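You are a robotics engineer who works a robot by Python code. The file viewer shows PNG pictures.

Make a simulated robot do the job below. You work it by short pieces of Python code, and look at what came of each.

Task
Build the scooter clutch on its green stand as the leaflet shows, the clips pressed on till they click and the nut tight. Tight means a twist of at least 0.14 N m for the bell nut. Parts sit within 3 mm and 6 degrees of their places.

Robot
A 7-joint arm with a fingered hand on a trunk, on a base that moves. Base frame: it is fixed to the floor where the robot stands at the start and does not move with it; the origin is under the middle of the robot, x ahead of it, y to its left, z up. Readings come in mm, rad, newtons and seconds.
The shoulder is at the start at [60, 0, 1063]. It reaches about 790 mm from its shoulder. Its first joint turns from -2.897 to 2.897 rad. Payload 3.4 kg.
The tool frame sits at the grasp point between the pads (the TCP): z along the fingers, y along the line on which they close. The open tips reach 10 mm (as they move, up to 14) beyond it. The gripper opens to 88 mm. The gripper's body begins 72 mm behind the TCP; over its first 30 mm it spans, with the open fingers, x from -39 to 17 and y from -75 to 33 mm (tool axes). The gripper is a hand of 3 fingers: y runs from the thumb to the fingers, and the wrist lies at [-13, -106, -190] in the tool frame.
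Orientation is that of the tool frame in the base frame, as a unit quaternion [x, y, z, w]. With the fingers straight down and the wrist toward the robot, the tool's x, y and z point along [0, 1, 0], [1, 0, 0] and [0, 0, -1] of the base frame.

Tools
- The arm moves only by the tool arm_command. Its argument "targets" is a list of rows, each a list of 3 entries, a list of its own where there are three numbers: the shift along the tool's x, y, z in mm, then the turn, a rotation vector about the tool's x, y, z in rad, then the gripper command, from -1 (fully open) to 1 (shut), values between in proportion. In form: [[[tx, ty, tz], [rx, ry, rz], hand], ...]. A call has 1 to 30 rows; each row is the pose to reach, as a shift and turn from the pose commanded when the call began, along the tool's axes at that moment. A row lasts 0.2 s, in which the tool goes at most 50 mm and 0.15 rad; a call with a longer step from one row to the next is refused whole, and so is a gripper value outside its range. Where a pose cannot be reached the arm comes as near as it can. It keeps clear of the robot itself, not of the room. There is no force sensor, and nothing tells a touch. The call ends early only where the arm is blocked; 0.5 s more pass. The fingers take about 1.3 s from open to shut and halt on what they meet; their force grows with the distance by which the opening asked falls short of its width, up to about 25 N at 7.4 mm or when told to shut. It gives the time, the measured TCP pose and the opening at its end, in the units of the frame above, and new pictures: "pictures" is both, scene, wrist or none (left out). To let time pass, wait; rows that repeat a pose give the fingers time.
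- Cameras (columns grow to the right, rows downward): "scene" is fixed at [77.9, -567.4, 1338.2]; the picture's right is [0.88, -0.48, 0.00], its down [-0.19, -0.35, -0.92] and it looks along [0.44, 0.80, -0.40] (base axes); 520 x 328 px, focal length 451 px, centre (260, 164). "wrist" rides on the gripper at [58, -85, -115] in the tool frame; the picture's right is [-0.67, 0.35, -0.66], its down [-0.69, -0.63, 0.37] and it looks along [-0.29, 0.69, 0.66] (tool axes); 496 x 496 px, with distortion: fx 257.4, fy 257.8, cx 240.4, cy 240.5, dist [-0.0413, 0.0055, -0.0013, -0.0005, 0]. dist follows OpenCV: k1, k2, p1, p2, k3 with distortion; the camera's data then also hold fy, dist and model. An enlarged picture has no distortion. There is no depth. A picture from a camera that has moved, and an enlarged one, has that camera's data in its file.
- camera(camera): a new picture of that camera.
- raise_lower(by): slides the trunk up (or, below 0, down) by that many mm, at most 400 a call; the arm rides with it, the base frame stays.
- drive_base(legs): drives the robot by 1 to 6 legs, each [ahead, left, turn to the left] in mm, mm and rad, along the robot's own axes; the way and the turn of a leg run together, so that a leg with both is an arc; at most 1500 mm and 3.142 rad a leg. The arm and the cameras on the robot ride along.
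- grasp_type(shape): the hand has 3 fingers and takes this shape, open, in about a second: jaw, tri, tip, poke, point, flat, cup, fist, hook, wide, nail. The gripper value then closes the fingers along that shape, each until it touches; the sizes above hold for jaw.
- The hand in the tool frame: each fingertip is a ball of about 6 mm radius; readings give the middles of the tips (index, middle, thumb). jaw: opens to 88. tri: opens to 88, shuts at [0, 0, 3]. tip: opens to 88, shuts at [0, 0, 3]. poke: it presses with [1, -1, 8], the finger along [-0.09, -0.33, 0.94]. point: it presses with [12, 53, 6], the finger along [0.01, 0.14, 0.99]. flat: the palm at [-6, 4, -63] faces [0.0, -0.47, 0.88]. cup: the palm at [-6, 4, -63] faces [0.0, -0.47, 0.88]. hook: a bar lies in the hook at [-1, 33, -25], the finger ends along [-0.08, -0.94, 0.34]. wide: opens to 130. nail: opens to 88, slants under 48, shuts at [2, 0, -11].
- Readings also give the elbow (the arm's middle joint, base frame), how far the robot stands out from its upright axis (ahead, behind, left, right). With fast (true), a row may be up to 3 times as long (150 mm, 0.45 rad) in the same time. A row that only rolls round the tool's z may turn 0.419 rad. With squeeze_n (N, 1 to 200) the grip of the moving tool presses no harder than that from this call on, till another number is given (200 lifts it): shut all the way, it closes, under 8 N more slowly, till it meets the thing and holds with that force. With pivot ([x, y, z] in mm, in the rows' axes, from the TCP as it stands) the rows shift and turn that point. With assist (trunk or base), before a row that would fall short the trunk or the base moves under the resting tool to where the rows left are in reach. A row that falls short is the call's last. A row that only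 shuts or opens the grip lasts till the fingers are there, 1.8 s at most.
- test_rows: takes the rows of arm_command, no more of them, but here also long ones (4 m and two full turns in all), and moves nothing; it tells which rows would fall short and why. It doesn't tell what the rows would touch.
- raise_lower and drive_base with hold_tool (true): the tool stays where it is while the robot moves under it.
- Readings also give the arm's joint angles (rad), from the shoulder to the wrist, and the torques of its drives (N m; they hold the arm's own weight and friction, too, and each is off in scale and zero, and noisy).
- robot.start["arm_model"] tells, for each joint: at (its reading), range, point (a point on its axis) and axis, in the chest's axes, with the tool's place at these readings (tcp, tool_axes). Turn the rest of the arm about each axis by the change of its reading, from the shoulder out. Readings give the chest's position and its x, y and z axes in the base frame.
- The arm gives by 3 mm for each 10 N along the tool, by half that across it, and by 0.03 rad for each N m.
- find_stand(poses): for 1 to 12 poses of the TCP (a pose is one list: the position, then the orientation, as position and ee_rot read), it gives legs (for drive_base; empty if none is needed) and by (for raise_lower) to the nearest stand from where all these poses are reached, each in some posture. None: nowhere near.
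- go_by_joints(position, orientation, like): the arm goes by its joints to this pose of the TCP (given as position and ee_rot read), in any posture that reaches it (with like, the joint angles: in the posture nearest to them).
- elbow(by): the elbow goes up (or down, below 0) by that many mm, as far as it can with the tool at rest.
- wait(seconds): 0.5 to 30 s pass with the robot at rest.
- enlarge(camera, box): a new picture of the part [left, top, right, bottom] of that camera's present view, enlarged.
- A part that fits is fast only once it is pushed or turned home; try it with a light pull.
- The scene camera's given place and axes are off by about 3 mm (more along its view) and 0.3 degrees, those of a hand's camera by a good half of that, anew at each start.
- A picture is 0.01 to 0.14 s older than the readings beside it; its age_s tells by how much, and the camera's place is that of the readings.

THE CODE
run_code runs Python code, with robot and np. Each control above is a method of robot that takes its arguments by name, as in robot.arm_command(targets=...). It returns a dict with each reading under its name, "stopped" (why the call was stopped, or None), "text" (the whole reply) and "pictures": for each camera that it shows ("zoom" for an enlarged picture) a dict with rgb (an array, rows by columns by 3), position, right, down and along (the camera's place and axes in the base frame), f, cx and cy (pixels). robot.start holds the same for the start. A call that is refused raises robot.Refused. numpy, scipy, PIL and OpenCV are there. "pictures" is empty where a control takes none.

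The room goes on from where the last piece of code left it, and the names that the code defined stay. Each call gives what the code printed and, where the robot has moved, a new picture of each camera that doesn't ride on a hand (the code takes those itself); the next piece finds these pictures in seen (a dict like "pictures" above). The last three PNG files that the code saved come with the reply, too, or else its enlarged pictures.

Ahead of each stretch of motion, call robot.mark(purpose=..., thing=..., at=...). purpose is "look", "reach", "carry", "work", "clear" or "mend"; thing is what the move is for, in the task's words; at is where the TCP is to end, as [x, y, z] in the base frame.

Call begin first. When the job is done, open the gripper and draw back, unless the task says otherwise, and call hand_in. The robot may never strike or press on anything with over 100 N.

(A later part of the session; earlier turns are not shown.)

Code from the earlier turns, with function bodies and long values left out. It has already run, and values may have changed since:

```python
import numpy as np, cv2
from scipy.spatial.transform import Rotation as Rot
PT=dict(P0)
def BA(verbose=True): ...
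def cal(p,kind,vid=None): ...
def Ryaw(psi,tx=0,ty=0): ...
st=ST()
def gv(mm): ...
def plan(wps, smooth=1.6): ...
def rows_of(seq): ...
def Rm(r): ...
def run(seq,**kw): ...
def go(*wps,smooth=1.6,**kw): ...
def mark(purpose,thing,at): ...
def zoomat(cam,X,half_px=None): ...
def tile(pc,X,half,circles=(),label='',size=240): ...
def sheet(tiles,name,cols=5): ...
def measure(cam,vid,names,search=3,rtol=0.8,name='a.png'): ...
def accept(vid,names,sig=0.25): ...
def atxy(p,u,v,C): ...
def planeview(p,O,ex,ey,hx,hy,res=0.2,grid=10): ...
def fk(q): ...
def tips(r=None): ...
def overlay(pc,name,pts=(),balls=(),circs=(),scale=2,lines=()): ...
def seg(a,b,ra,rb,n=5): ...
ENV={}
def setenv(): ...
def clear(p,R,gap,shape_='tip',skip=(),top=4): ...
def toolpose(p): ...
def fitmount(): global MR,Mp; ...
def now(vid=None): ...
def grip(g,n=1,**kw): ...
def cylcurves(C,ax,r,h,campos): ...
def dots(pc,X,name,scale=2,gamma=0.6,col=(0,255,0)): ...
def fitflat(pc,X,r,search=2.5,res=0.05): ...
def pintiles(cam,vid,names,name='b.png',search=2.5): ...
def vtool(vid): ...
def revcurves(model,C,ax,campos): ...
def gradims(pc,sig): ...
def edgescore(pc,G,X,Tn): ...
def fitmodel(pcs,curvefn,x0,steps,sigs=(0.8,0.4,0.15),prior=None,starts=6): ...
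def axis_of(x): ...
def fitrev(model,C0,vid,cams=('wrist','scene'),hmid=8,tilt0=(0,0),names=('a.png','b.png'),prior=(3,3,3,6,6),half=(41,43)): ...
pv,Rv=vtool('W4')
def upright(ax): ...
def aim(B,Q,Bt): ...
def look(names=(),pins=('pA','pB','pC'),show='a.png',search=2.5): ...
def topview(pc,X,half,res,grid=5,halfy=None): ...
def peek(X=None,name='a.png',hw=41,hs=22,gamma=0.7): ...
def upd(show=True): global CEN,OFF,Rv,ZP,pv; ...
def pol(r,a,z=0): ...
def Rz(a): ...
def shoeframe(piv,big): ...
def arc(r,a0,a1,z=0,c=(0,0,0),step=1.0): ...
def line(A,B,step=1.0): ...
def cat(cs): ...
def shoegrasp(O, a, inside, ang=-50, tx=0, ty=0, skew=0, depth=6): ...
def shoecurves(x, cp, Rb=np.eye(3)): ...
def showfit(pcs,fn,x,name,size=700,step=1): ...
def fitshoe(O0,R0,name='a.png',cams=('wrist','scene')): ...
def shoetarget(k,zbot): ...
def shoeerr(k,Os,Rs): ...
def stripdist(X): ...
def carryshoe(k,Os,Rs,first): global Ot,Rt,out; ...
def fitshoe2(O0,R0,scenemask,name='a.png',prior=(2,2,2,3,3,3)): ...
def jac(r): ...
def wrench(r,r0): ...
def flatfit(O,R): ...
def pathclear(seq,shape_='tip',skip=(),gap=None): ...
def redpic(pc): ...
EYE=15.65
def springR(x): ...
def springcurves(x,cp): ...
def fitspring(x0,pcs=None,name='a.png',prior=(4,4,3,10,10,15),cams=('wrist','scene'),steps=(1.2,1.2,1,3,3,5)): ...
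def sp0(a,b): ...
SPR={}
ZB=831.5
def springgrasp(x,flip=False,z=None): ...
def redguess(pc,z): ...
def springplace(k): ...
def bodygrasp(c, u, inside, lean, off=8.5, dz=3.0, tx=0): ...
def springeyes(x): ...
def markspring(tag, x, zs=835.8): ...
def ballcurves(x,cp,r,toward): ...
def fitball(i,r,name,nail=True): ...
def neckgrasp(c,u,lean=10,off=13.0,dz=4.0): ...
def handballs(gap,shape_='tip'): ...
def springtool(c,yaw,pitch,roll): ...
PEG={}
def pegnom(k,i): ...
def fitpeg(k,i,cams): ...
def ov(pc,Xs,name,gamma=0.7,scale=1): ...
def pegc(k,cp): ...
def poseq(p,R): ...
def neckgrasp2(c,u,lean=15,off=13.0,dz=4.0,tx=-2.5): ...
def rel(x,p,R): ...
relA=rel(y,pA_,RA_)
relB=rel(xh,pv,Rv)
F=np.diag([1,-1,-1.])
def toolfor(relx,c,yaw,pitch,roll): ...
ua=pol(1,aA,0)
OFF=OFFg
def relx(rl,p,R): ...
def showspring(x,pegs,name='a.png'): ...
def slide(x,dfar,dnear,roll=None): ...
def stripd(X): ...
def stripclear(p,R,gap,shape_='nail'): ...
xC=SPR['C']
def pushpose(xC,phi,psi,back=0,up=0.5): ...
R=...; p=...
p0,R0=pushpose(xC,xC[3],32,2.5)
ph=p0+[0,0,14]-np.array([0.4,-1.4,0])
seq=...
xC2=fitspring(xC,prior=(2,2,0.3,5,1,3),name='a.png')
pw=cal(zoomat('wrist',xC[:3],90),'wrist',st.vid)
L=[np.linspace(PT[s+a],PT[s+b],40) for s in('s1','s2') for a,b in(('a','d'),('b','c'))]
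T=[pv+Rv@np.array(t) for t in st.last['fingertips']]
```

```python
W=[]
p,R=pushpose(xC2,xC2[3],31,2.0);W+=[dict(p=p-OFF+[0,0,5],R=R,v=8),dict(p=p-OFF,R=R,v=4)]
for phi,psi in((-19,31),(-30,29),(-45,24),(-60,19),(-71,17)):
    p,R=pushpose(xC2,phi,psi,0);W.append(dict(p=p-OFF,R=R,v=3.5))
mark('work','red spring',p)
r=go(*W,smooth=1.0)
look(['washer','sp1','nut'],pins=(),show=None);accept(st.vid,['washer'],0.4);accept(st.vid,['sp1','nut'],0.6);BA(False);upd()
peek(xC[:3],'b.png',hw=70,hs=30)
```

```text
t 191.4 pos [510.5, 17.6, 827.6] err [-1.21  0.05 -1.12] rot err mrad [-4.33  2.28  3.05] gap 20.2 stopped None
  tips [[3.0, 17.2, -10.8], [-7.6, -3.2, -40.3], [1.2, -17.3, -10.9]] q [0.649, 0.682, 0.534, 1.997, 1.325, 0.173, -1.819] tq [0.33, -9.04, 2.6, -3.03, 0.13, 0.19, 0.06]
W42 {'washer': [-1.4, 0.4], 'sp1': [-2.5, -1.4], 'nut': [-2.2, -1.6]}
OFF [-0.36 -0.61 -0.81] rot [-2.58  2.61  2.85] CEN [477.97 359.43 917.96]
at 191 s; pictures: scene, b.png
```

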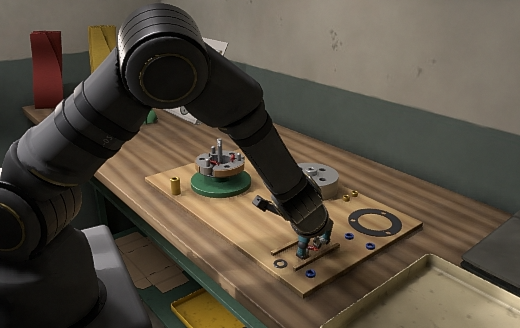

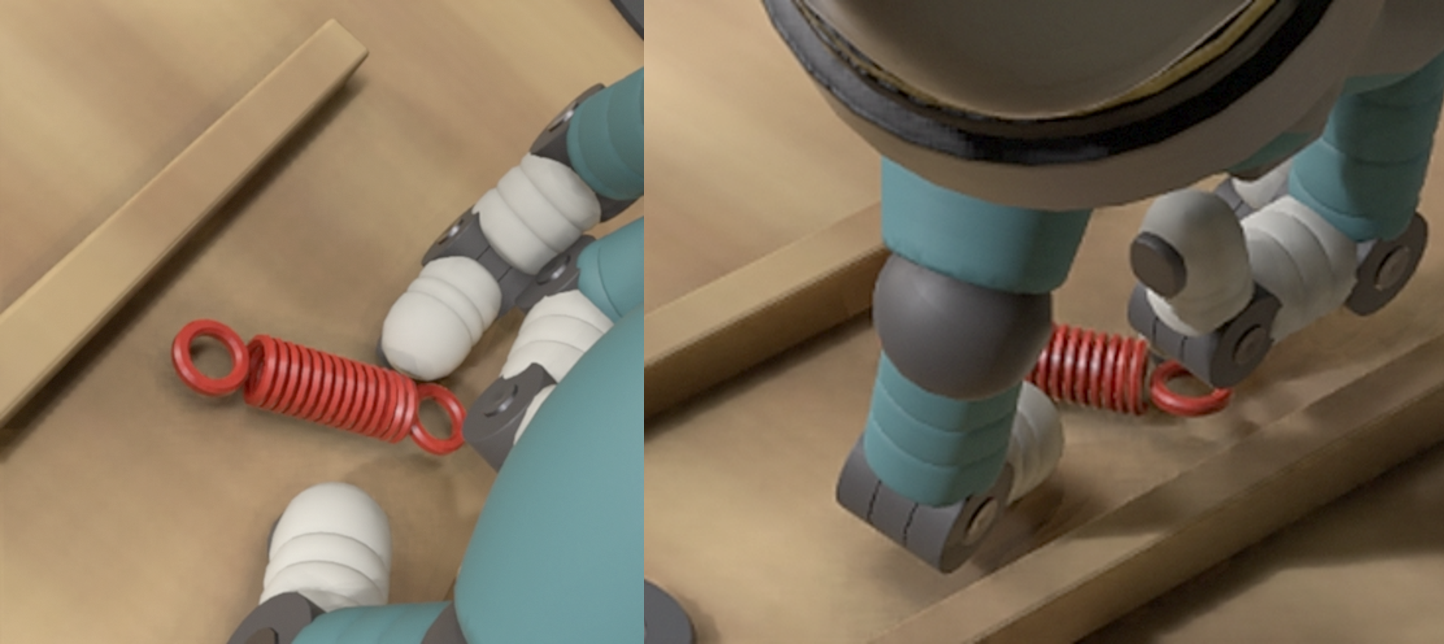

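```python
pw=cal(zoomat('wrist',xC[:3],55),'wrist',st.vid);g0=redguess(pw,835.9);print(g0);g0[3]-=180
xC3=fitspring(g0,prior=(2,2,0.3,5,1,3),name='a.png',cams=('wrist',))
for sk in (0,-5,-10,-15):
    p,R=neckgrasp2([xC3[0],xC3[1],835.9],xC3[3],11,13.2,3.1)
    N=np.r_[xC3[:2],0]+pol(13.2,xC3[3],0);Q=Rz(sk);p=N+Q@(p-N);R=Q@R
    print(sk,p,stripclear(p,R,21),stripclear(p,R,14))
print([pv+Rv@np.array(t) for t in st.last['fingertips']])
```

```text
[510.08  25.58 835.9  132.24   0.     0.  ]
spring [510.85  24.74 835.86 -48.25   0.73  -0.26] score 0.466
0 [521.71  16.62 827.48] {'thumb': -7.6, 'index': 13.5, 'middle': 4.6, 'flange': 69.9, 'cam': 94.5, 'tk': -2.3, 'ik': 11.7} {'thumb': -7.5, 'index': 15.1, 'middle': 4.6, 'flange': 69.9, 'cam': 94.5, 'tk': -3.3, 'ik': 13.5}
-5 [521.86  16.43 827.48] {'thumb': -7.6, 'index': 16.0, 'middle': 4.4, 'flange': 68.9, 'cam': 95.1, 'tk': -3.4, 'ik': 14.3} {'thumb': -6.2, 'index': 15.8, 'middle': 4.4, 'flange': 68.9, 'cam': 95.1, 'tk': -3.1, 'ik': 15.8}
-10 [521.98  16.23 827.48] {'thumb': -5.1, 'index': 16.1, 'middle': 4.2, 'flange': 67.8, 'cam': 96.1, 'tk': -3.2, 'ik': 17.0} {'thumb': -3.9, 'index': 14.8, 'middle': 4.2, 'flange': 67.8, 'cam': 96.1, 'tk': -3.1, 'ik': 18.2}
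-15 [522.09  16.02 827.48] {'thumb': -2.4, 'index': 14.7, 'middle': 4.1, 'flange': 66.7, 'cam': 97.5, 'tk': -2.5, 'ik': 17.7} {'thumb': -1.4, 'index': 13.8, 'middle': 4.1, 'flange': 66.7, 'cam': 97.5, 'tk': -1.9, 'ik': 16.7}
[array([527.28,  22.76, 839.48]), array([511.87,   1.32, 865.97]), array([494.83,  10.96, 838.45])]
at 191 s; pictures: a.png
```

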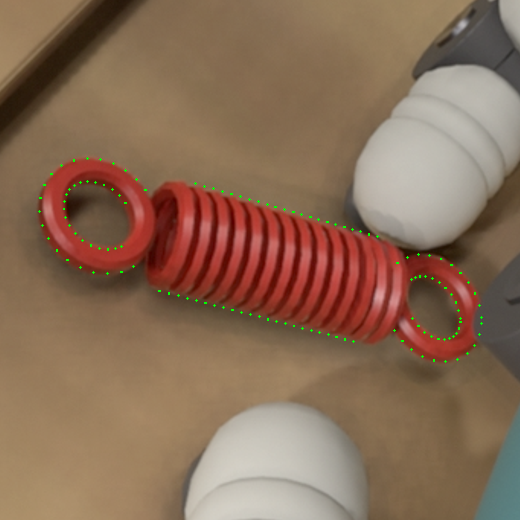

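```python
O=springeyes(xC3)[1]*[1,1,0]
def pushpose2(phi,psi):
    P=O+pol(28.3,phi,0)+pol(9.6,phi+90,ZB+8.1);R=Ryaw(psi,-1.5,11)
    return P-R@np.array([2.7,16.4,-11.0]),R
W=[]
for phi,psi in((-55,15),(-66,12),(-77,10)):
    p,R=pushpose2(phi,psi);print(p,stripclear(p,R,21));W.append(dict(p=p-OFF,R=R,v=3.5))
print(pv)
mark('work','red spring',p)
r=go(*W,smooth=1.0)
look(['washer','sp1','nut'],pins=(),show=None);accept(st.vid,['washer'],0.4);accept(st.vid,['sp1','nut'],0.6);BA(False);upd()
pw=cal(zoomat('wrist',np.r_[504,21,836],55),'wrist',st.vid);g0=redguess(pw,835.9);print(g0);g0[3]-=180
xC3=fitspring(g0,prior=(2,2,0.3,5,1,3),name='a.png',cams=('wrist',))
peek(xC3[:3],'b.png',hw=70,hs=30)
for sk in (0,-3,-6):
    p,R=neckgrasp2([xC3[0],xC3[1],835.9],xC3[3],11,13.2,3.1)
    N=np.r_[xC3[:2],0]+pol(13.2,xC3[3],0);Q=Rz(sk);p=N+Q@(p-N);R=Q@R
    print(sk,p,stripclear(p,R,21))
```

```text
[509.1   14.08 827.86] {'thumb': 5.4, 'index': 12.6, 'middle': 3.7, 'flange': 65.6, 'cam': 98.5, 'tk': 5.5, 'ik': 13.5}
[505.06  10.62 827.86] {'thumb': 4.7, 'index': 9.3, 'middle': 3.3, 'flange': 65.5, 'cam': 99.3, 'tk': 5.0, 'ik': 9.7}
[500.38   7.7  827.86] {'thumb': 4.0, 'index': 6.5, 'middle': 3.3, 'flange': 65.8, 'cam': 100.4, 'tk': 4.4, 'ik': 6.8}
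[511.35  16.94 827.91]
t 193.0 pos [500.5, 7.0, 827.6] err [-0.24 -1.31 -1.07] rot err mrad [-0.95  0.58  1.96] gap 20.2 stopped None
  tips [[3.0, 17.2, -10.8], [-7.6, -3.2, -40.3], [1.2, -17.3, -10.9]] q [0.668, 0.634, 0.534, 2.084, 1.936, 0.14, -2.323] tq [-0.41, -9.45, 1.92, -3.06, 0.1, 0.48, 0.0]
W43 {'washer': [0.1, -0.4], 'sp1': [0.0, -0.7], 'nut': [0.2, -0.6]}
OFF [ 0.18 -1.46 -0.35] rot [-0.11  3.13  0.82] CEN [477.97 359.43 917.95]
[504.3   20.79 835.9  103.77   0.     0.  ]
spring [504.38  20.53 835.82 -76.73   0.19  -1.18] score 0.450
0 [510.07   8.21 827.48] {'thumb': 0.6, 'index': 6.2, 'middle': 3.3, 'flange': 64.9, 'cam': 97.1, 'tk': 0.9, 'ik': 7.0}
-3 [510.09   8.08 827.48] {'thumb': 2.4, 'index': 5.1, 'middle': 3.3, 'flange': 64.3, 'cam': 96.3, 'tk': 2.6, 'ik': 5.4}
-6 [510.11   7.93 827.48] {'thumb': 4.2, 'index': 3.5, 'middle': 3.3, 'flange': 63.9, 'cam': 95.7, 'tk': 3.9, 'ik': 3.5}
at 193 s; pictures: scene, a.png, b.png
```

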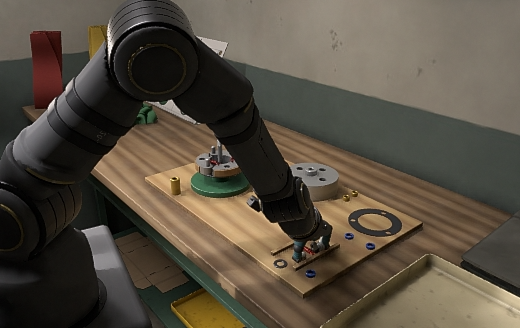

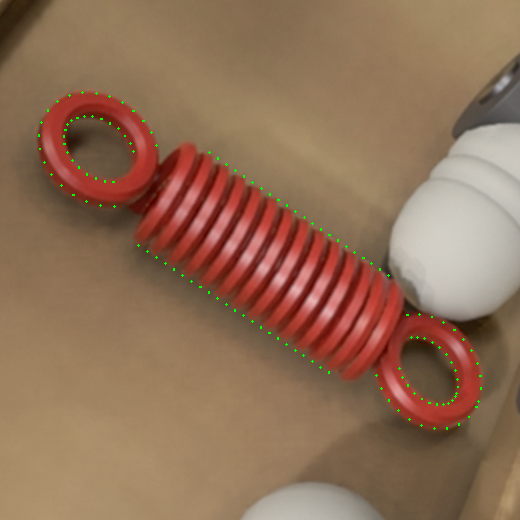

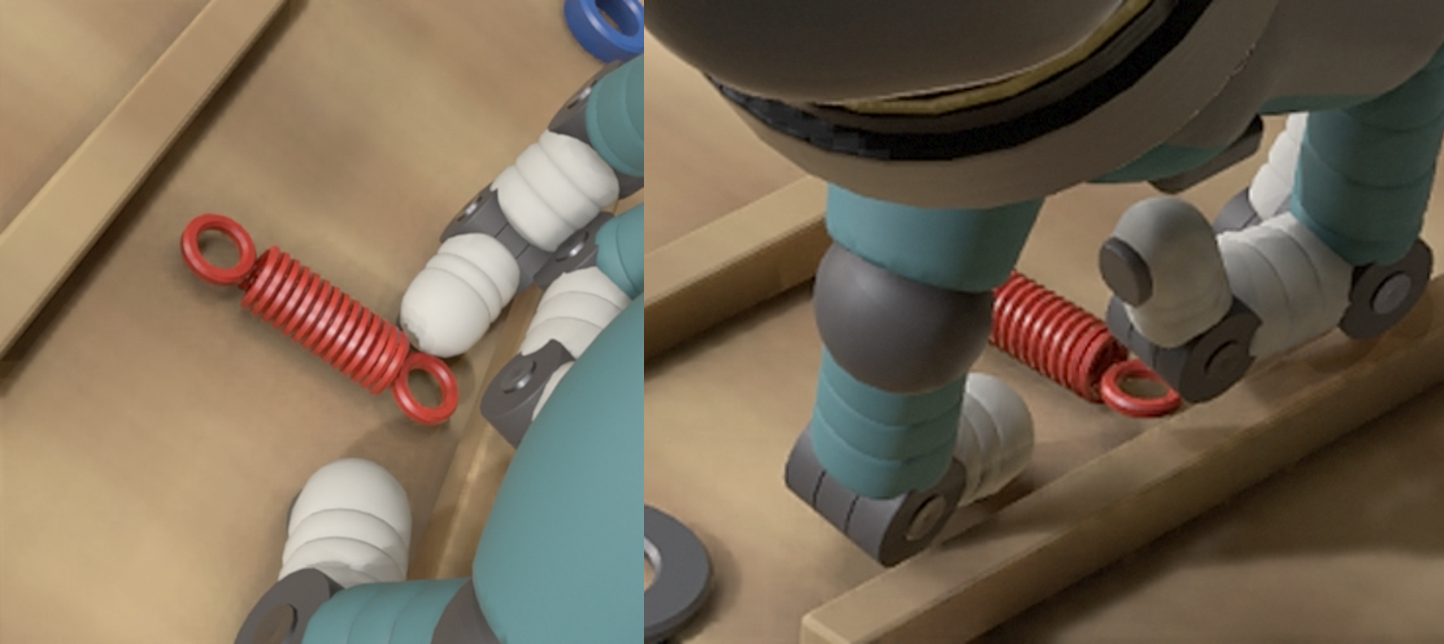

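```python
p,R=neckgrasp2([xC3[0],xC3[1],835.9],xC3[3],12,13.2,3.1)
N=np.r_[xC3[:2],0]+pol(13.2,xC3[3],0);Q=Rz(-2);p=N+Q@(p-N);R=Q@R
mark('reach','red spring',p)
r=go(dict(p=p-OFF,R=R,v=6),smooth=1.0)
r=grip(1,squeeze_n=5)
mark('carry','red spring',st.p+[0,0,20])
r=run([(st.p+[0,0,8],st.R,1),(st.p+[0,0,16],st.R,1)],squeeze_n=5)
look(['washer','sp1','nut'],pins=(),show=None);accept(st.vid,['washer'],0.4);accept(st.vid,['sp1','nut'],0.6);BA(False);upd()
xh=fitspring(relx(relB,pv,Rv),prior=(3,3,3,8,10,15),name='a.png')
peek(xh[:3],'b.png',hw=55,hs=18)
relC=rel(xh,pv,Rv);c,Q=relC;print(c,np.degrees(Rot.from_matrix(F@Q).as_euler('ZYX')),c-Q[:,0]*EYE,c+Q[:,0]*EYE)
```

```text
t 194.0 pos [510.0, 8.0, 828.2] err [ 0.13 -1.78  0.38] rot err mrad [-1.91  4.69 -3.86] gap 20.2 stopped None
  tips [[3.0, 17.2, -10.8], [-7.6, -3.2, -40.3], [1.2, -17.3, -10.9]] q [0.724, 0.686, 0.595, 2.046, 1.836, 0.122, -2.271] tq [0.56, -8.76, 2.78, -3.33, -0.02, 0.28, 0.08]
t 195.4 pos [510.5, 8.1, 828.0] err [ 0.63 -1.68  0.18] rot err mrad [-0.37  3.42 -4.  ] gap 4.9 stopped None
  tips [[3.5, 6.6, -10.4], [-8.1, -3.4, -42.1], [2.4, -11.1, -11.5]] q [0.724, 0.688, 0.595, 2.044, 1.836, 0.124, -2.271] tq [0.32, -9.11, 2.66, -3.22, -0.06, 0.36, 0.09]
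t 196.8 pos [508.6, 9.0, 842.9] err [-1.27 -0.78 -0.92] rot err mrad [0.8  4.06 4.57] gap 3.8 stopped None
  tips [[2.6, 6.1, -9.4], [-7.8, -2.4, -48.3], [2.1, -10.5, -11.3]] q [0.962, 0.773, 0.874, 2.053, 1.801, -0.047, -2.351] tq [0.47, -8.89, 4.09, -2.99, -0.04, 0.38, 0.07]
W44 {'washer': [-0.1, 0.4], 'sp1': [-0.3, -0.2], 'nut': [0.0, -0.1]}
OFF [-0.6  -0.82 -0.94] rot [0.24 4.99 4.8 ] CEN [477.97 359.43 917.96]
spring [505.61  22.44 848.18  98.38   0.88  -7.64] score 0.216
[14.74 -0.75 -2.29] [-2.95 13.05 -6.05] [-0.49 -1.53 -5.83] [29.96  0.04  1.24]
at 197 s; pictures: scene, a.png, b.png
```

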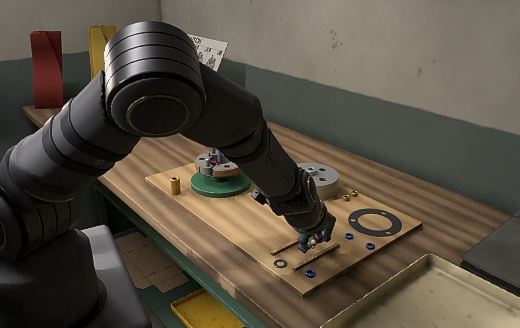

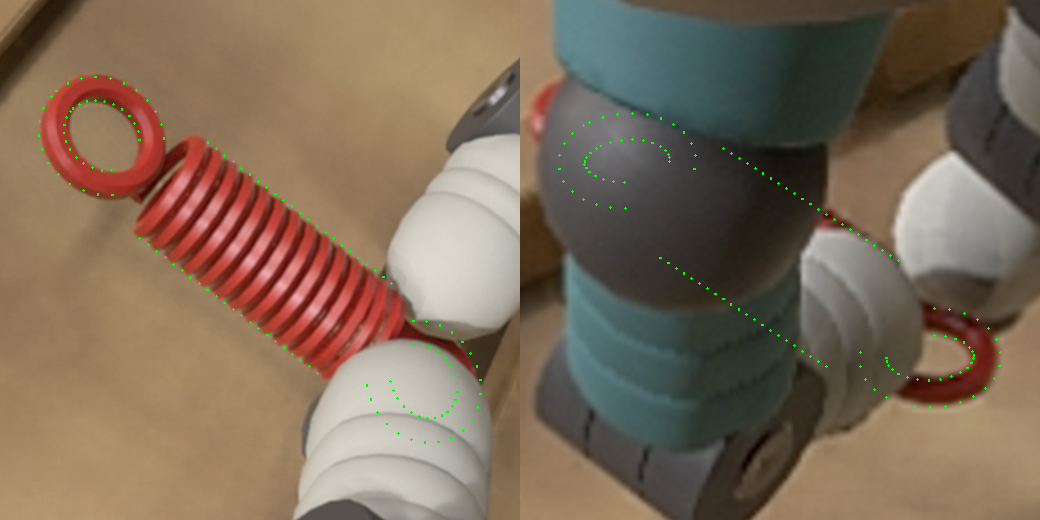

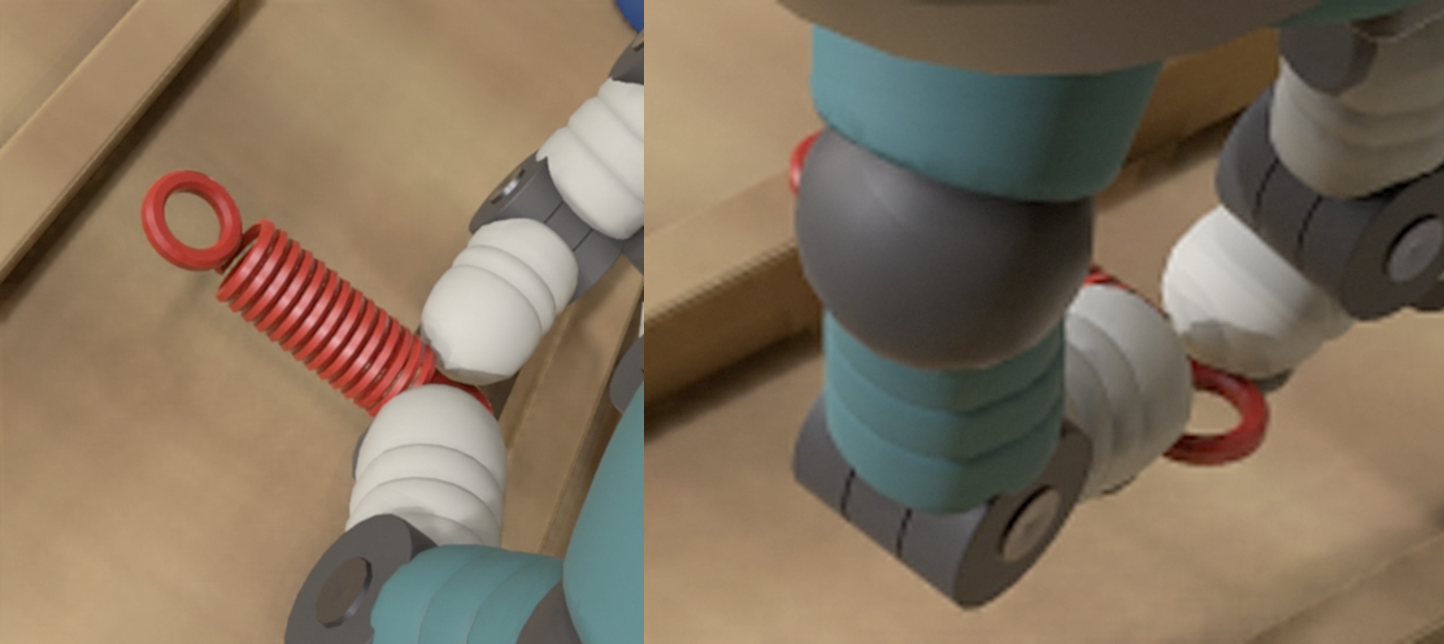

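```python
xs=slide(xh,-3.2,0.0,-10);print(xs)
xh=fitspring(xs,prior=(1,1,1,3,2,10),name='a.png',steps=(.4,.4,.4,1,1,4))
relC=rel(xh,pv,Rv);c,Q=relC;print(c,np.degrees(Rot.from_matrix(F@Q).as_euler('ZYX')),c-Q[:,0]*EYE,c+Q[:,0]*EYE)
cC=(PEG['A',2]+PEG['C',1])/2;dC=PEG['A',2]-PEG['C',1];aC=np.degrees(np.arctan2(dC[1],dC[0]))%360;print(cC,aC,np.linalg.norm(dC))
for rl in(relA,relC):
  for pitch in(0,-3):
    for roll in(-5,-12):
        p,R=toolfor(rl,cC+[0,0,7],aC,pitch,roll)
        print(pitch,roll,np.round(p,1),'psi %.1f yz %.1f xz %.1f'%(np.degrees(np.arctan2(R[1,1],R[0,1])),np.degrees(np.arcsin(R[2,1])),np.degrees(np.arcsin(R[2,0]))),clear(p,R,2,'nail',top=3),clear(p,R,11,'nail',top=1))
```

```text
len 31.455522994762195 ray [ 0.8  -0.14 -1.  ]
[504.39  22.23 849.78 102.89  -4.96 -10.  ]
spring [504.51  22.17 849.68 102.88  -4.64  -4.73] score 0.229
[15.02 -1.82 -3.81] [ 1.42  7.38 -2.23] [-0.5  -1.44 -5.82] [30.53 -2.21 -1.8 ]
[477.55 389.31 899.26] 180.808430104422 31.91114084322028
0 -5 [491.6 391.  899. ] psi 89.2 yz -8.5 xz 11.0 [(-0.4, 'index', 'pC'), (0.9, 'thumb', 'shaft'), (13.5, 'thumb', 'pC')] [(-0.9, 'thumb', 'shaft')]
0 -12 [491.6 391.8 899.2] psi 89.2 yz -1.5 xz 11.3 [(-0.5, 'index', 'pC'), (0.4, 'thumb', 'shaft'), (14.1, 'thumb', 'pC')] [(-1.1, 'thumb', 'shaft')]
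-3 -5 [491.2 390.9 898.3] psi 89.7 yz -8.6 xz 14.0 [(-0.3, 'index', 'pC'), (1.4, 'thumb', 'shaft'), (13.6, 'thumb', 'pC')] [(-0.4, 'thumb', 'shaft')]
-3 -12 [491.2 391.8 898.5] psi 89.3 yz -1.6 xz 14.3 [(-0.2, 'index', 'pC'), (0.7, 'thumb', 'shaft'), (14.3, 'thumb', 'pC')] [(-0.8, 'thumb', 'shaft')]
0 -5 [492.  391.2 900.6] psi 89.4 yz 2.6 xz 7.4 [(-0.9, 'index', 'pC'), (-0.6, 'thumb', 'shaft'), (14.2, 'middle', 'pC')] [(-1.7, 'thumb', 'shaft')]
0 -12 [492.  391.9 900.9] psi 89.4 yz 9.6 xz 7.5 [(-1.1, 'index', 'pC'), (-0.8, 'thumb', 'shaft'), (15.1, 'middle', 'pC')] [(-1.7, 'thumb', 'shaft')]
-3 -5 [491.6 391.2 899.9] psi 89.3 yz 2.5 xz 10.4 [(-0.6, 'index', 'pC'), (-0.4, 'thumb', 'shaft'), (14.7, 'middle', 'pC')] [(-1.4, 'thumb', 'shaft')]
-3 -12 [491.7 391.9 900.1] psi 88.9 yz 9.5 xz 10.5 [(-0.7, 'index', 'pC'), (-0.7, 'thumb', 'shaft'), (15.5, 'middle', 'pC')] [(-1.6, 'thumb', 'shaft')]
at 197 s; pictures: a.png
```

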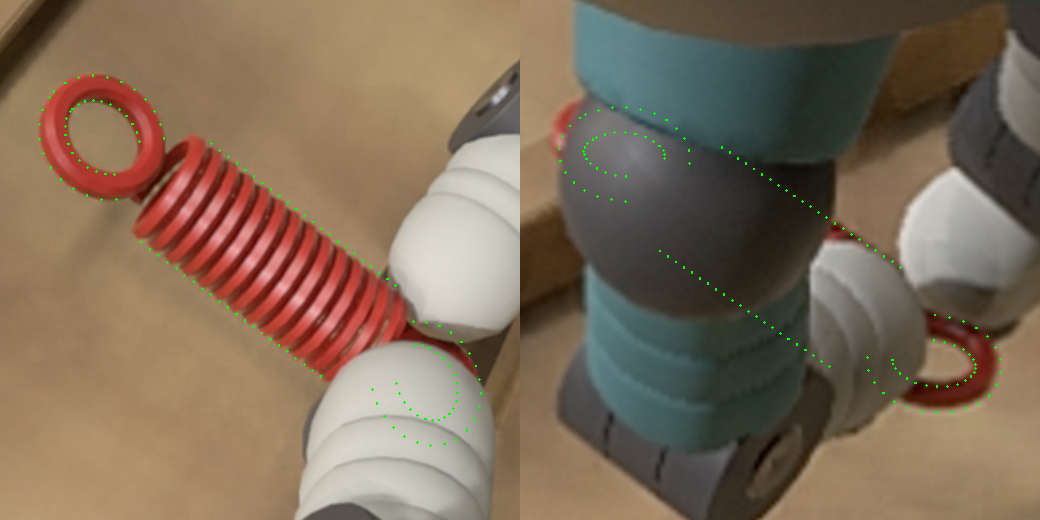

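```python
RH=Ryaw(89.3,2.5,9.5);uc=pol(1,aC-180,0)
near_t=np.array([-0.45,-1.8,-6.3]);pH=PEG['C',1]+[0,0,14.5]+2.2*uc-RH@near_t
OFFg=np.array([0.0,-1.5,-0.9]);pHc=pH-OFFg;OFF=OFFg
seq=plan([dict(p=st.p+[3,8,30],v=20),dict(p=[545,270,945],R=Ryaw(70,2,10),v=48),dict(p=[540,378,935],R=RH,v=42),dict(p=pHc+14*uc+[0,0,15],v=26),dict(p=pHc+2*uc+[0,0,4],v=10),dict(p=pHc,v=5)])
def heldclear(seq,pts):
    best=(99,)
    for i,(p,R,g) in enumerate(seq):
        for b,r_ in pts:
            X=p+OFF+R@np.array(b)
            for n_,(c,rad,zt) in ENV.items():
                dr=np.linalg.norm(X[:2]-c)-rad;dz=X[2]-zt;d=(np.hypot(dr,dz) if dr>0 and dz>0 else max(dr,dz))-r_
                if d<best[0]:best=(round(float(d),1),n_,i)
    return best
print(len(seq),pathclear(seq,'nail',gap=3),heldclear(seq,[((x,-2,-5+x*.15),4.8) for x in range(0,32,5)])); print(robot.test_rows(targets=rows_of(seq))['text'])
```

```text
18 [(1.8, 'index', 'pC', 17), (2.7, 'index', 'pC', 16), (6.3, 'thumb', 'shaft', 15)] (6.1, 'pC', 15)
would fall short: row 8, 9, 10, 11, 12, 13, 14, 15, 16, 17, 18 (row 8: joint 7 at its end (1 is at the shoulder); short by 28.0 mm and 0.122 rad; another posture of the arm reaches the last pose; with assist the robot looks for a place from which the rows are in reach)
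fingertips at the last pose, as now bent (base frame): [[493.0, 398.0, 918.0], [509.0, 391.0, 954.0], [494.0, 382.0, 921.0]]
at 197 s; pictures: scene
```

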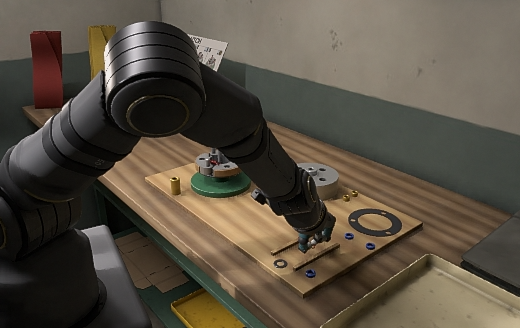

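```python
def tail(): return [dict(p=[540,378,935],R=RH,v=42),dict(p=pHc+14*uc+[0,0,15],v=26),dict(p=pHc+2*uc+[0,0,4],v=10),dict(p=pHc,v=5)]
C={}
for nm,W in dict(a=[dict(p=st.p+[0,4,14],R=Ryaw(22,-2,12),v=20),dict(p=st.p+[10,35,45],R=Ryaw(48,0,10),v=30),dict(p=[545,270,945],R=Ryaw(80,2,10),v=48)],
                 b=[dict(p=st.p+[3,15,18],R=Ryaw(30,-2,12),v=20),dict(p=[530,120,900],R=Ryaw(60,0,10),v=45),dict(p=[545,270,945],R=Ryaw(80,2,10),v=48)],
                 c=[dict(p=st.p+[3,10,18],v=20),dict(p=[535,200,925],R=Ryaw(20,0,10),v=48),dict(p=[545,290,945],R=Ryaw(55,2,10),v=48)]).items():
    s=plan(W+tail());C[nm]=s;print(nm,len(s),robot.test_rows(targets=rows_of(s))['text'])
```

```text
a 18 would fall short: row 4, 5, 6, 7, 8, 9, 10, 11, 12, 13, 14, 15, 16, 17, 18 (row 4: joint 7 at its end (1 is at the shoulder); short by 8.0 mm and 0.087 rad; another posture of the arm reaches the last pose; with assist the robot looks for a place from which the rows are in reach)
fingertips at the last pose, as now bent (base frame): [[493.0, 398.0, 918.0], [509.0, 391.0, 954.0], [494.0, 382.0, 921.0]]
b 18 would fall short: row 4, 5, 6, 7, 8, 9, 10, 11, 12, 13, 14, 15, 16, 17, 18 (row 4: joint 7 at its end (1 is at the shoulder); short by 10.0 mm and 0.07 rad; another posture of the arm reaches the last pose; with assist the robot looks for a place from which the rows are in reach)
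fingertips at the last pose, as now bent (base frame): [[493.0, 398.0, 918.0], [509.0, 391.0, 954.0], [494.0, 382.0, 921.0]]
c 20 would fall short: row 11, 12, 13, 14, 15, 16, 17, 18, 19, 20 (row 11: joint 7 at its end (1 is at the shoulder); short by 18.0 mm and 0.122 rad; another posture of the arm reaches the last pose; with assist the robot looks for a place from which the rows are in reach)
fingertips at the last pose, as now bent (base frame): [[493.0, 398.0, 918.0], [509.0, 391.0, 954.0], [494.0, 382.0, 921.0]]
at 197 s; pictures: scene
```

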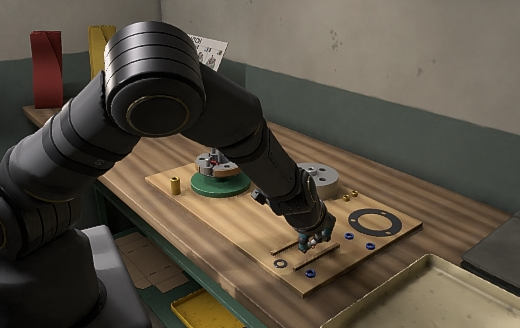

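```python
for p,R,g,r in st.log:
    psi=np.degrees(np.arctan2(R[1,1],R[0,1]))
    if 55<psi<125: print(r['clock'],np.round(p),'psi %.0f'%psi,r['joint angles'],r['elbow'],r['chest position'])
AM=robot.start['arm_model'];print(AM)
```

```text
18.8 [379. 319. 910.] psi 85 [0.379, 0.827, 1.197, 1.915, -0.527, 0.466, -0.557] [259.2, -46.7, 1230.4] [-0.7, 0.4, 1063.0]
31.7 [378. 318. 847.] psi 85 [0.276, 0.918, 1.028, 1.927, -0.599, 0.318, -0.564] [276.8, -33.0, 1207.7] [-0.6, 0.4, 1063.0]
33.4 [378. 318. 847.] psi 85 [0.278, 0.918, 1.028, 1.927, -0.599, 0.319, -0.564] [276.8, -33.0, 1207.7] [-0.6, 0.4, 1063.0]
35.9 [438. 386. 916.] psi 108 [0.002, 1.21, 1.21, 1.176, -0.541, 1.002, -1.026] [309.7, 34.7, 1145.9] [-0.5, 0.6, 1063.0]
37.5 [438. 386. 898.] psi 108 [0.026, 1.246, 1.22, 1.227, -0.602, 0.941, -1.021] [312.1, 24.0, 1135.0] [1.4, 0.6, 1063.5]
38.7 [438. 386. 898.] psi 108 [0.026, 1.246, 1.218, 1.227, -0.602, 0.941, -1.019] [312.1, 24.0, 1135.0] [1.4, 0.6, 1063.5]
72.2 [547. -34. 878.] psi 96 [0.815, 1.447, 1.354, 0.991, -0.63, 1.459, -1.613] [258.4, -167.6, 1086.3] [0.4, 0.6, 1061.5]
73.7 [546. -33. 847.] psi 96 [0.813, 1.491, 1.321, 1.0, -0.642, 1.412, -1.641] [263.7, -164.8, 1075.1] [0.2, 0.6, 1061.6]
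75.0 [546. -33. 847.] psi 96 [0.813, 1.491, 1.319, 1.0, -0.644, 1.41, -1.641] [260.4, -165.9, 1070.4] [0.4, 0.6, 1061.5]
79.6 [482. 317. 940.] psi 98 [0.276, 1.232, 1.353, 1.29, -0.614, 0.991, -0.956] [308.4, -35.1, 1141.6] [-0.2, 0.9, 1062.0]
81.3 [481. 318. 917.] psi 98 [0.304, 1.253, 1.337, 1.344, -0.625, 0.913, -0.965] [307.4, -41.8, 1136.8] [-1.2, -1.8, 1062.5]
84.4 [468. 199. 860.] psi 101 [0.463, 1.4, 1.285, 1.276, -0.583, 1.246, -1.127] [307.8, -87.3, 1098.3] [-0.8, 0.1, 1060.6]
85.9 [468. 199. 848.] psi 101 [0.56, 1.356, 1.281, 1.477, -0.658, 1.04, -1.154] [294.1, -107.7, 1109.7] [-0.9, 0.0, 1060.6]
87.2 [468. 199. 848.] psi 101 [0.56, 1.356, 1.279, 1.477, -0.658, 1.04, -1.154] [294.1, -107.7, 1109.7] [-1.1, -0.1, 1060.6]
111.2 [474. 101. 914.] psi 113 [0.789, 0.653, 0.902, 1.862, 0.307, 0.798, -2.339] [200.2, -105.6, 1259.5] [0.5, 1.0, 1062.7]
112.3 [474.  91. 876.] psi 118 [0.757, 0.764, 0.852, 1.836, 0.222, 0.78, -2.438] [220.2, -116.4, 1233.5] [0.6, 1.0, 1062.7]
113.6 [473.  91. 847.] psi 118 [0.737, 0.838, 0.819, 1.833, 0.195, 0.726, -2.464] [230.1, -119.2, 1219.2] [0.6, 1.0, 1062.7]
115.1 [473.  91. 847.] psi 118 [0.735, 0.838, 0.819, 1.831, 0.195, 0.728, -2.464] [230.1, -119.2, 1219.2] [0.6, 1.0, 1062.7]
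135.7 [354. 441. 846.] psi 93 [-0.384, 0.878, 0.59, 1.548, 0.164, 0.4, -1.072] [255.3, 102.3, 1209.4] [-1.6, 1.5, 1062.3]
137.8 [355. 440. 828.] psi 93 [-0.387, 0.927, 0.586, 1.532, 0.155, 0.375, -1.089] [261.2, 102.1, 1197.8] [-1.7, 1.5, 1062.3]
139.2 [355. 440. 828.] psi 93 [-0.386, 0.929, 0.588, 1.532, 0.155, 0.374, -1.091] [261.3, 99.8, 1196.7] [-1.6, 1.5, 1062.3]
{'at': [-0.07348, -0.65607, -0.53215, 2.05286, -0.04974, 1.07687, -0.45047], 'range': [[-2.86234, 2.86234], [-1.46608, 2.05949], [-2.56563, 2.56563], [0.03491, 2.56563], [-2.86234, 2.86234], [-2.00713, 2.00713], [-3.00197, 3.00197]], 'point': [[60.8, -0.3, -153.2], [61.0, -0.3, 0.3], [13.5, -3.9, 62.2], [-72.6, -27.7, 224.8], [11.7, -74.4, 266.8], [205.7, -155.3, 287.4], [247.8, -155.3, 231.5]], 'axis': [[-0.0009, 0.0003, -1.0], [-0.0734, 0.9973, 0.0004], [-0.6076, -0.045, 0.793], [0.338, 0.8888, 0.3094], [0.9185, -0.3832, 0.0974], [0.3478, 0.9002, 0.2621], [0.6011, 0.0005, -0.7992]], 'slides': [False, False, False, False, False, False, False], 'tcp': [311.4, -142.5, 97.5], 'tool_axes': [[-0.0003, 1.0, 0.0004], [1.0, 0.0003, -0.0009], [-0.0009, 0.0004, -1.0]]}
at 197 s; pictures: none, as the robot has not moved
```

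```python
from scipy.optimize import least_squares
def fk(q,full=False):
    ch=np.array(st.last['chest position']);Rm=np.eye(3);t=np.zeros(3);J=[]
    for i in range(7):
        a=np.array(AM['axis'][i]);a/=np.linalg.norm(a);P=np.array(AM['point'][i]);J.append(ch+Rm@P+t)
        Ri=Rot.from_rotvec(a*(q[i]-AM['at'][i])).as_matrix();t=t+Rm@(P-Ri@P);Rm=Rm@Ri
    p=ch+Rm@np.array(AM['tcp'])+t;R=Rm@np.array(AM['tool_axes']).T
    return (p,R,J) if full else (p,R)
RNG=np.array(AM['range'])
def ik(p,R,like,w=0.5):
    def f(q):
        a,B=fk(q);return np.r_[a-p,300*Rot.from_matrix(B@R.T).as_rotvec(),w*(q-like)]
    o=least_squares(f,np.clip(like,RNG[:,0]+.02,RNG[:,1]-.02),bounds=(RNG[:,0],RNG[:,1]));return o.x,np.linalg.norm(f(o.x)[:6])
q0=np.array(st.last['joint angles']);print(fk(q0)[0],st.last['position'])
pM=np.array([545,330,965.]);RM=Ryaw(85,2.5,9.5)
for like in([-0.4,0.9,0.5,1.2,0.2,0.9,-1.2],[-0.6,0.8,0.2,1.2,0.4,0.9,-1.2],[0,0.9,0.9,1.2,-0.2,0.9,-1.2]):
    q,e=ik(pM,RM,np.array(like));print(q,e,fk(q,True)[2][3], ik(pH,RH,q))
q1,_=ik(pM,RM,np.array([-0.4,0.9,0.5,1.2,0.2,0.9,-1.2]))
qa,_=ik(st.p+[3,15,60],st.R,q0);print(qa)
for s in np.linspace(0,1,9):
    p,R=fk(qa+s*(q1-qa));print(np.round(p),'psi %.0f tilt %.0f'%(np.degrees(np.arctan2(R[1,1],R[0,1])),np.degrees(np.arccos(-R[2,2]))))
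```

```text
[509.42   8.51 842.84] [508.6, 9.0, 842.9]
[-0.36  1.29  0.43  0.25  0.18  1.43 -0.99] 0.5193281955630465 [ 297.8   103.65 1105.42] (array([-0.39,  1.17,  0.46,  0.69,  0.18,  1.12, -1.03]), np.float64(0.003279651412961727))
[-0.39  1.28  0.18  0.25  0.42  1.44 -1.02] 0.5184457019474823 [ 297.72  103.81 1105.5 ] (array([-0.47,  1.14,  0.21,  0.69,  0.43,  1.14, -1.11]), np.float64(0.0033224394616063104))
[-0.32  1.32  0.83  0.25 -0.22  1.44 -0.95] 0.5205090578029304 [ 297.94  103.4  1105.27] (array([-0.28,  1.25,  0.84,  0.69, -0.22,  1.12, -0.91]), np.float64(0.0032227691595320485))
[ 1.16  0.78  1.2   2.06  1.98 -0.27 -2.51]
[513.  25. 904.] psi 11 tilt 12
[601.  53. 951.] psi 12 tilt 24
[658.  94. 995.] psi 17 tilt 36
[ 683.  147. 1025.] psi 27 tilt 43
[ 680.  204. 1036.] psi 42 tilt 45
[ 657.  257. 1027.] psi 59 tilt 41
[ 621.  298. 1005.] psi 72 tilt 31
[582. 321. 980.] psi 81 tilt 18
[545. 330. 965.] psi 85 tilt 10
at 197 s; pictures: none, as the robot has not moved
```

```python
for nm,W in dict(d=[dict(p=st.p+[0,4,12],R=Ryaw(12,-2,22),v=20),dict(p=st.p+[8,45,35],R=Ryaw(35,0,20),v=40),dict(p=[540,270,942],R=Ryaw(80,2,11),v=48)],
                 e=[dict(p=st.p+[0,4,12],R=Ryaw(12,6,20),v=20),dict(p=st.p+[8,45,35],R=Ryaw(35,6,18),v=40),dict(p=[540,270,942],R=Ryaw(80,2,11),v=48)],
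                 f=[dict(p=st.p+[0,4,12],R=Ryaw(12,-10,18),v=20),dict(p=st.p+[8,45,35],R=Ryaw(35,-10,18),v=40),dict(p=[540,270,942],R=Ryaw(80,2,11),v=48)],
                 g=[dict(p=st.p+[0,4,12],R=Ryaw(12,10,12),v=20),dict(p=st.p+[8,45,35],R=Ryaw(35,10,12),v=40),dict(p=[540,270,942],R=Ryaw(80,2,11),v=48)]).items():
    s=plan(W+tail());C[nm]=s;print(nm,len(s),robot.test_rows(targets=rows_of(s))['text'][:200])
    q=q0.copy();o=[]
    for p,R,g in s[:8]: q,e=ik(p,R,q);o.append(np.round(q[4:],2).tolist())
    print(o)
```

```text
d 19 would fall short: row 5, 6, 7, 8, 9, 10, 11, 12, 13, 14, 15, 16, 17, 18, 19 (row 5: joint 7 at its end (1 is at the shoulder); short by 4.0 mm and 0.035 rad; another posture of the arm reaches the las
[[1.84, -0.12, -2.45], [1.97, -0.29, -2.71], [2.05, -0.44, -2.91], [1.96, -0.66, -3.0], [1.57, -1.13, -3.0], [1.57, -1.16, -3.0], [1.57, -1.18, -3.0], [1.57, -1.19, -3.0]]
e 19 would fall short: row 6, 7, 8, 9, 10, 11, 12, 13, 14, 15, 16, 17, 18, 19 (row 6: joint 7 at its end (1 is at the shoulder); short by 24.0 mm and 0.122 rad; another posture of the arm reaches the last 
[[1.88, -0.18, -2.5], [2.05, -0.41, -2.74], [2.13, -0.56, -2.89], [2.09, -0.7, -3.0], [1.7, -1.11, -3.0], [1.57, -1.26, -3.0], [1.57, -1.26, -3.0], [1.57, -1.26, -3.0]]
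f 19 would fall short: row 14, 15 (row 14: the arm is stretched; short by 23.0 mm and 0.035 rad; another posture of the arm reaches the last pose; with assist the robot looks for a place from which the row
[[1.88, 0.07, -2.37], [1.83, 0.16, -2.37], [1.48, 0.3, -2.02], [1.25, 0.42, -1.82], [1.09, 0.53, -1.7], [0.96, 0.59, -1.59], [0.84, 0.65, -1.49], [0.73, 0.72, -1.39]]
g 19 would fall short: row 6, 7, 8, 9, 10, 11, 12, 13, 14, 15, 16, 17, 18, 19 (row 6: joint 7 at its end (1 is at the shoulder); short by 10.0 mm and 0.052 rad; another posture of the arm reaches the last 
[[1.87, -0.18, -2.46], [2.02, -0.42, -2.66], [2.1, -0.58, -2.8], [2.14, -0.67, -2.96], [1.93, -0.9, -3.0], [1.57, -1.27, -3.0], [1.57, -1.27, -3.0], [1.57, -1.27, -3.0]]
at 197 s; pictures: scene
```

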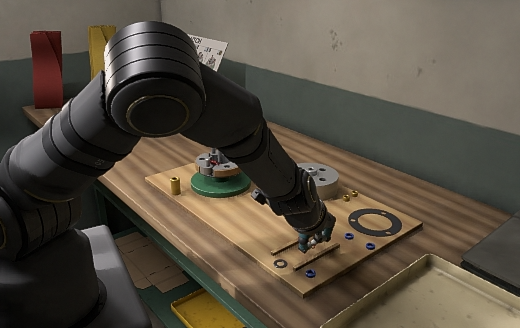

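```python
W=[dict(p=st.p+[0,4,14],R=Ryaw(12,-10,13),v=20),dict(p=st.p+[8,45,38],R=Ryaw(28,-10,12),v=40),dict(p=[538,270,932],R=Ryaw(52,0,9),v=48),dict(p=[531,366,928],R=Ryaw(66,2,9),v=42),dict(p=pHc+15*uc+[0,-1,13],R=Ryaw(86,2.5,9.5),v=24),dict(p=pHc+2*uc+[0,0,4],R=RH,v=10),dict(p=pHc,v=5)]
seq=plan(W)
print(len(seq),pathclear(seq,'nail',gap=3),heldclear(seq,[((x,-2,-5+x*.15),4.8) for x in range(0,32,5)])); print(robot.test_rows(targets=rows_of(seq))['text'])
print([clear(p+OFF,R,3,'nail',top=1)[0] for p,R,g in seq[8:]])
```

```text
17 [(1.8, 'index', 'pC', 16), (2.7, 'index', 'pC', 15), (6.3, 'thumb', 'shaft', 14)] (6.0, 'pC', 14)
every row is in reach
fingertips at the last pose, as now bent (base frame): [[493.0, 398.0, 918.0], [509.0, 391.0, 954.0], [494.0, 382.0, 921.0]]
[(40.9, 'index', 'pB'), (20.8, 'index', 'pB'), (15.6, 'thumb', 'pB'), (15.3, 'thumb', 'pB'), (17.8, 'thumb', 'shaft'), (12.4, 'thumb', 'shaft'), (6.3, 'thumb', 'shaft'), (2.7, 'index', 'pC'), (1.8, 'index', 'pC')]
at 197 s; pictures: scene
```

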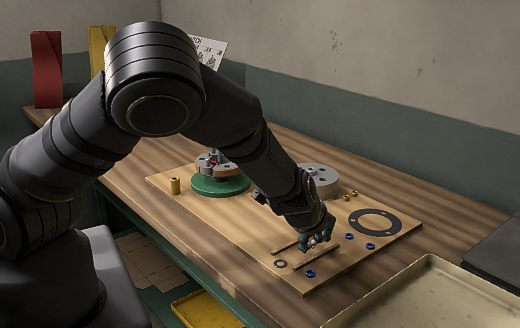

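```python
mark('carry','red spring',pH)
r=run(seq,squeeze_n=5)
look([],show='a.png')
peek(cC+[0,0,10],'b.png',hw=60,hs=22)
```

```text
t 200.9 pos [494.0, 392.5, 908.5] err [-0.23 -0.11  0.06] rot err mrad [0.91 2.26 4.06] gap 3.5 stopped None
  tips [[2.6, 6.1, -9.4], [-7.8, -2.4, -48.3], [2.1, -10.5, -11.3]] q [-0.443, 1.157, 0.3, 0.674, 0.346, 1.145, -1.084] tq [0.13, -14.5, 1.6, -5.09, 0.41, -0.05, 0.05]
W45 {'pA': [0.2, -0.3], 'pB': [0.4, -0.1], 'pC': [0.4, 0.1]}
at 201 s; pictures: scene, a.png, b.png
```

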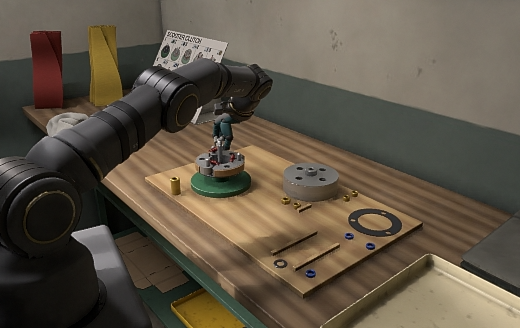

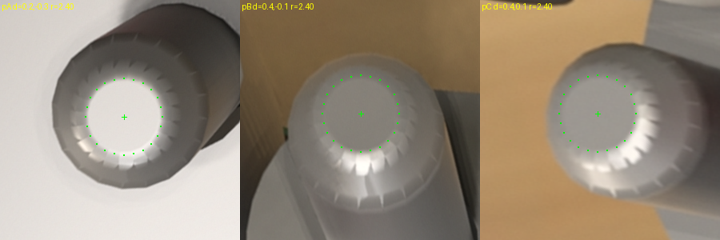

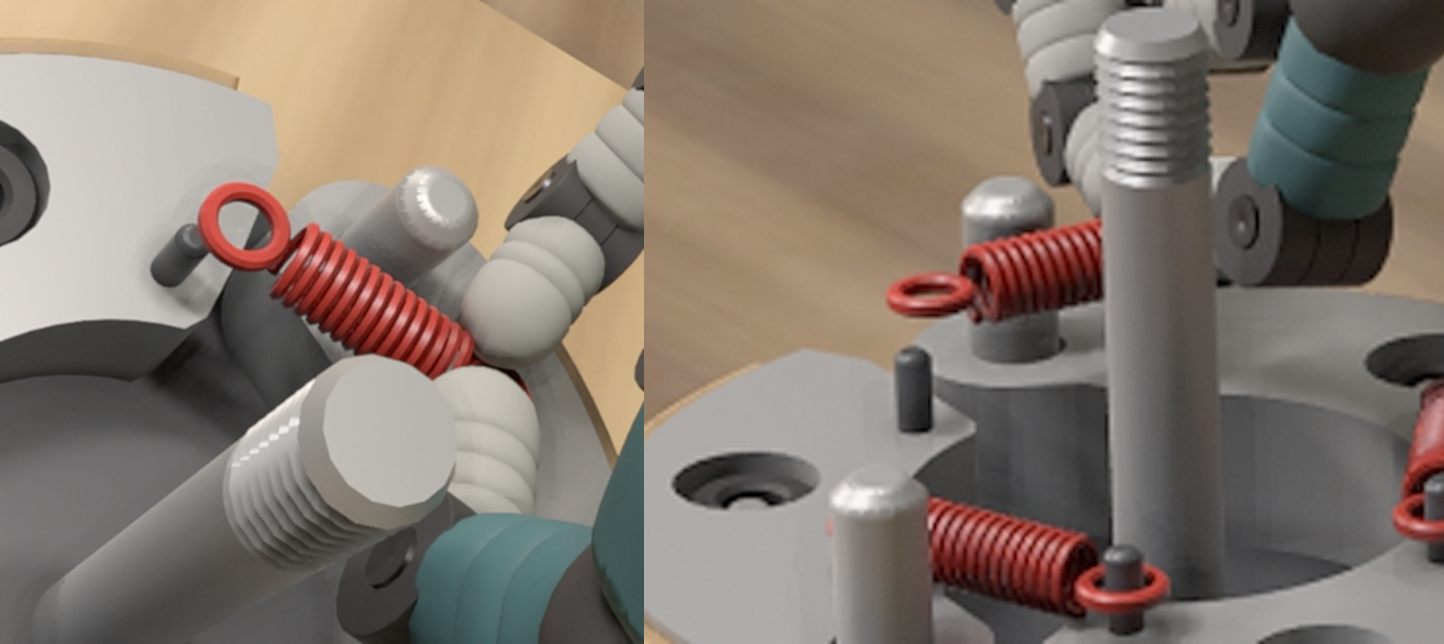

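```python
accept(st.vid,['pA','pB','pC'],0.2);BA(False);upd()
fitpeg('A',2,('wrist','scene'))
x0=relx(relC,pv,Rv);print(x0)
xh=fitspring(x0,prior=(2,2,2,5,6,12),name='tmp.png',steps=(.6,.6,.6,2,2,4))
showspring(xh,[('A',2),('C',1)])
relC2=rel(xh,pv,Rv);c,Q=relC2;print(c,np.degrees(Rot.from_matrix(F@Q).as_euler('ZYX')),c-Q[:,0]*EYE,c+Q[:,0]*EYE)
```

```text
OFF [ 0.31  0.07 -0.87] rot [-0.44  3.36  4.22] CEN [477.99 359.42 917.95]
A 2 [461.8  389.36 899.26] off nominal [ 0.78 -0.02] 0.44
[ 480.37  391.19  913.93 -178.93   -2.38    0.05]
spring [ 480.17  390.49  914.29 -177.97    0.29    5.31] score 0.245
far [ 2.73  0.57 14.96] near [ 2.31  1.51 15.12]
[15.27 -2.54 -4.1 ] [ 2.29 10.08  3.18] [-0.13 -1.92 -6.84] [30.67 -3.16 -1.36]
at 201 s; pictures: tmp.png, a.png
```

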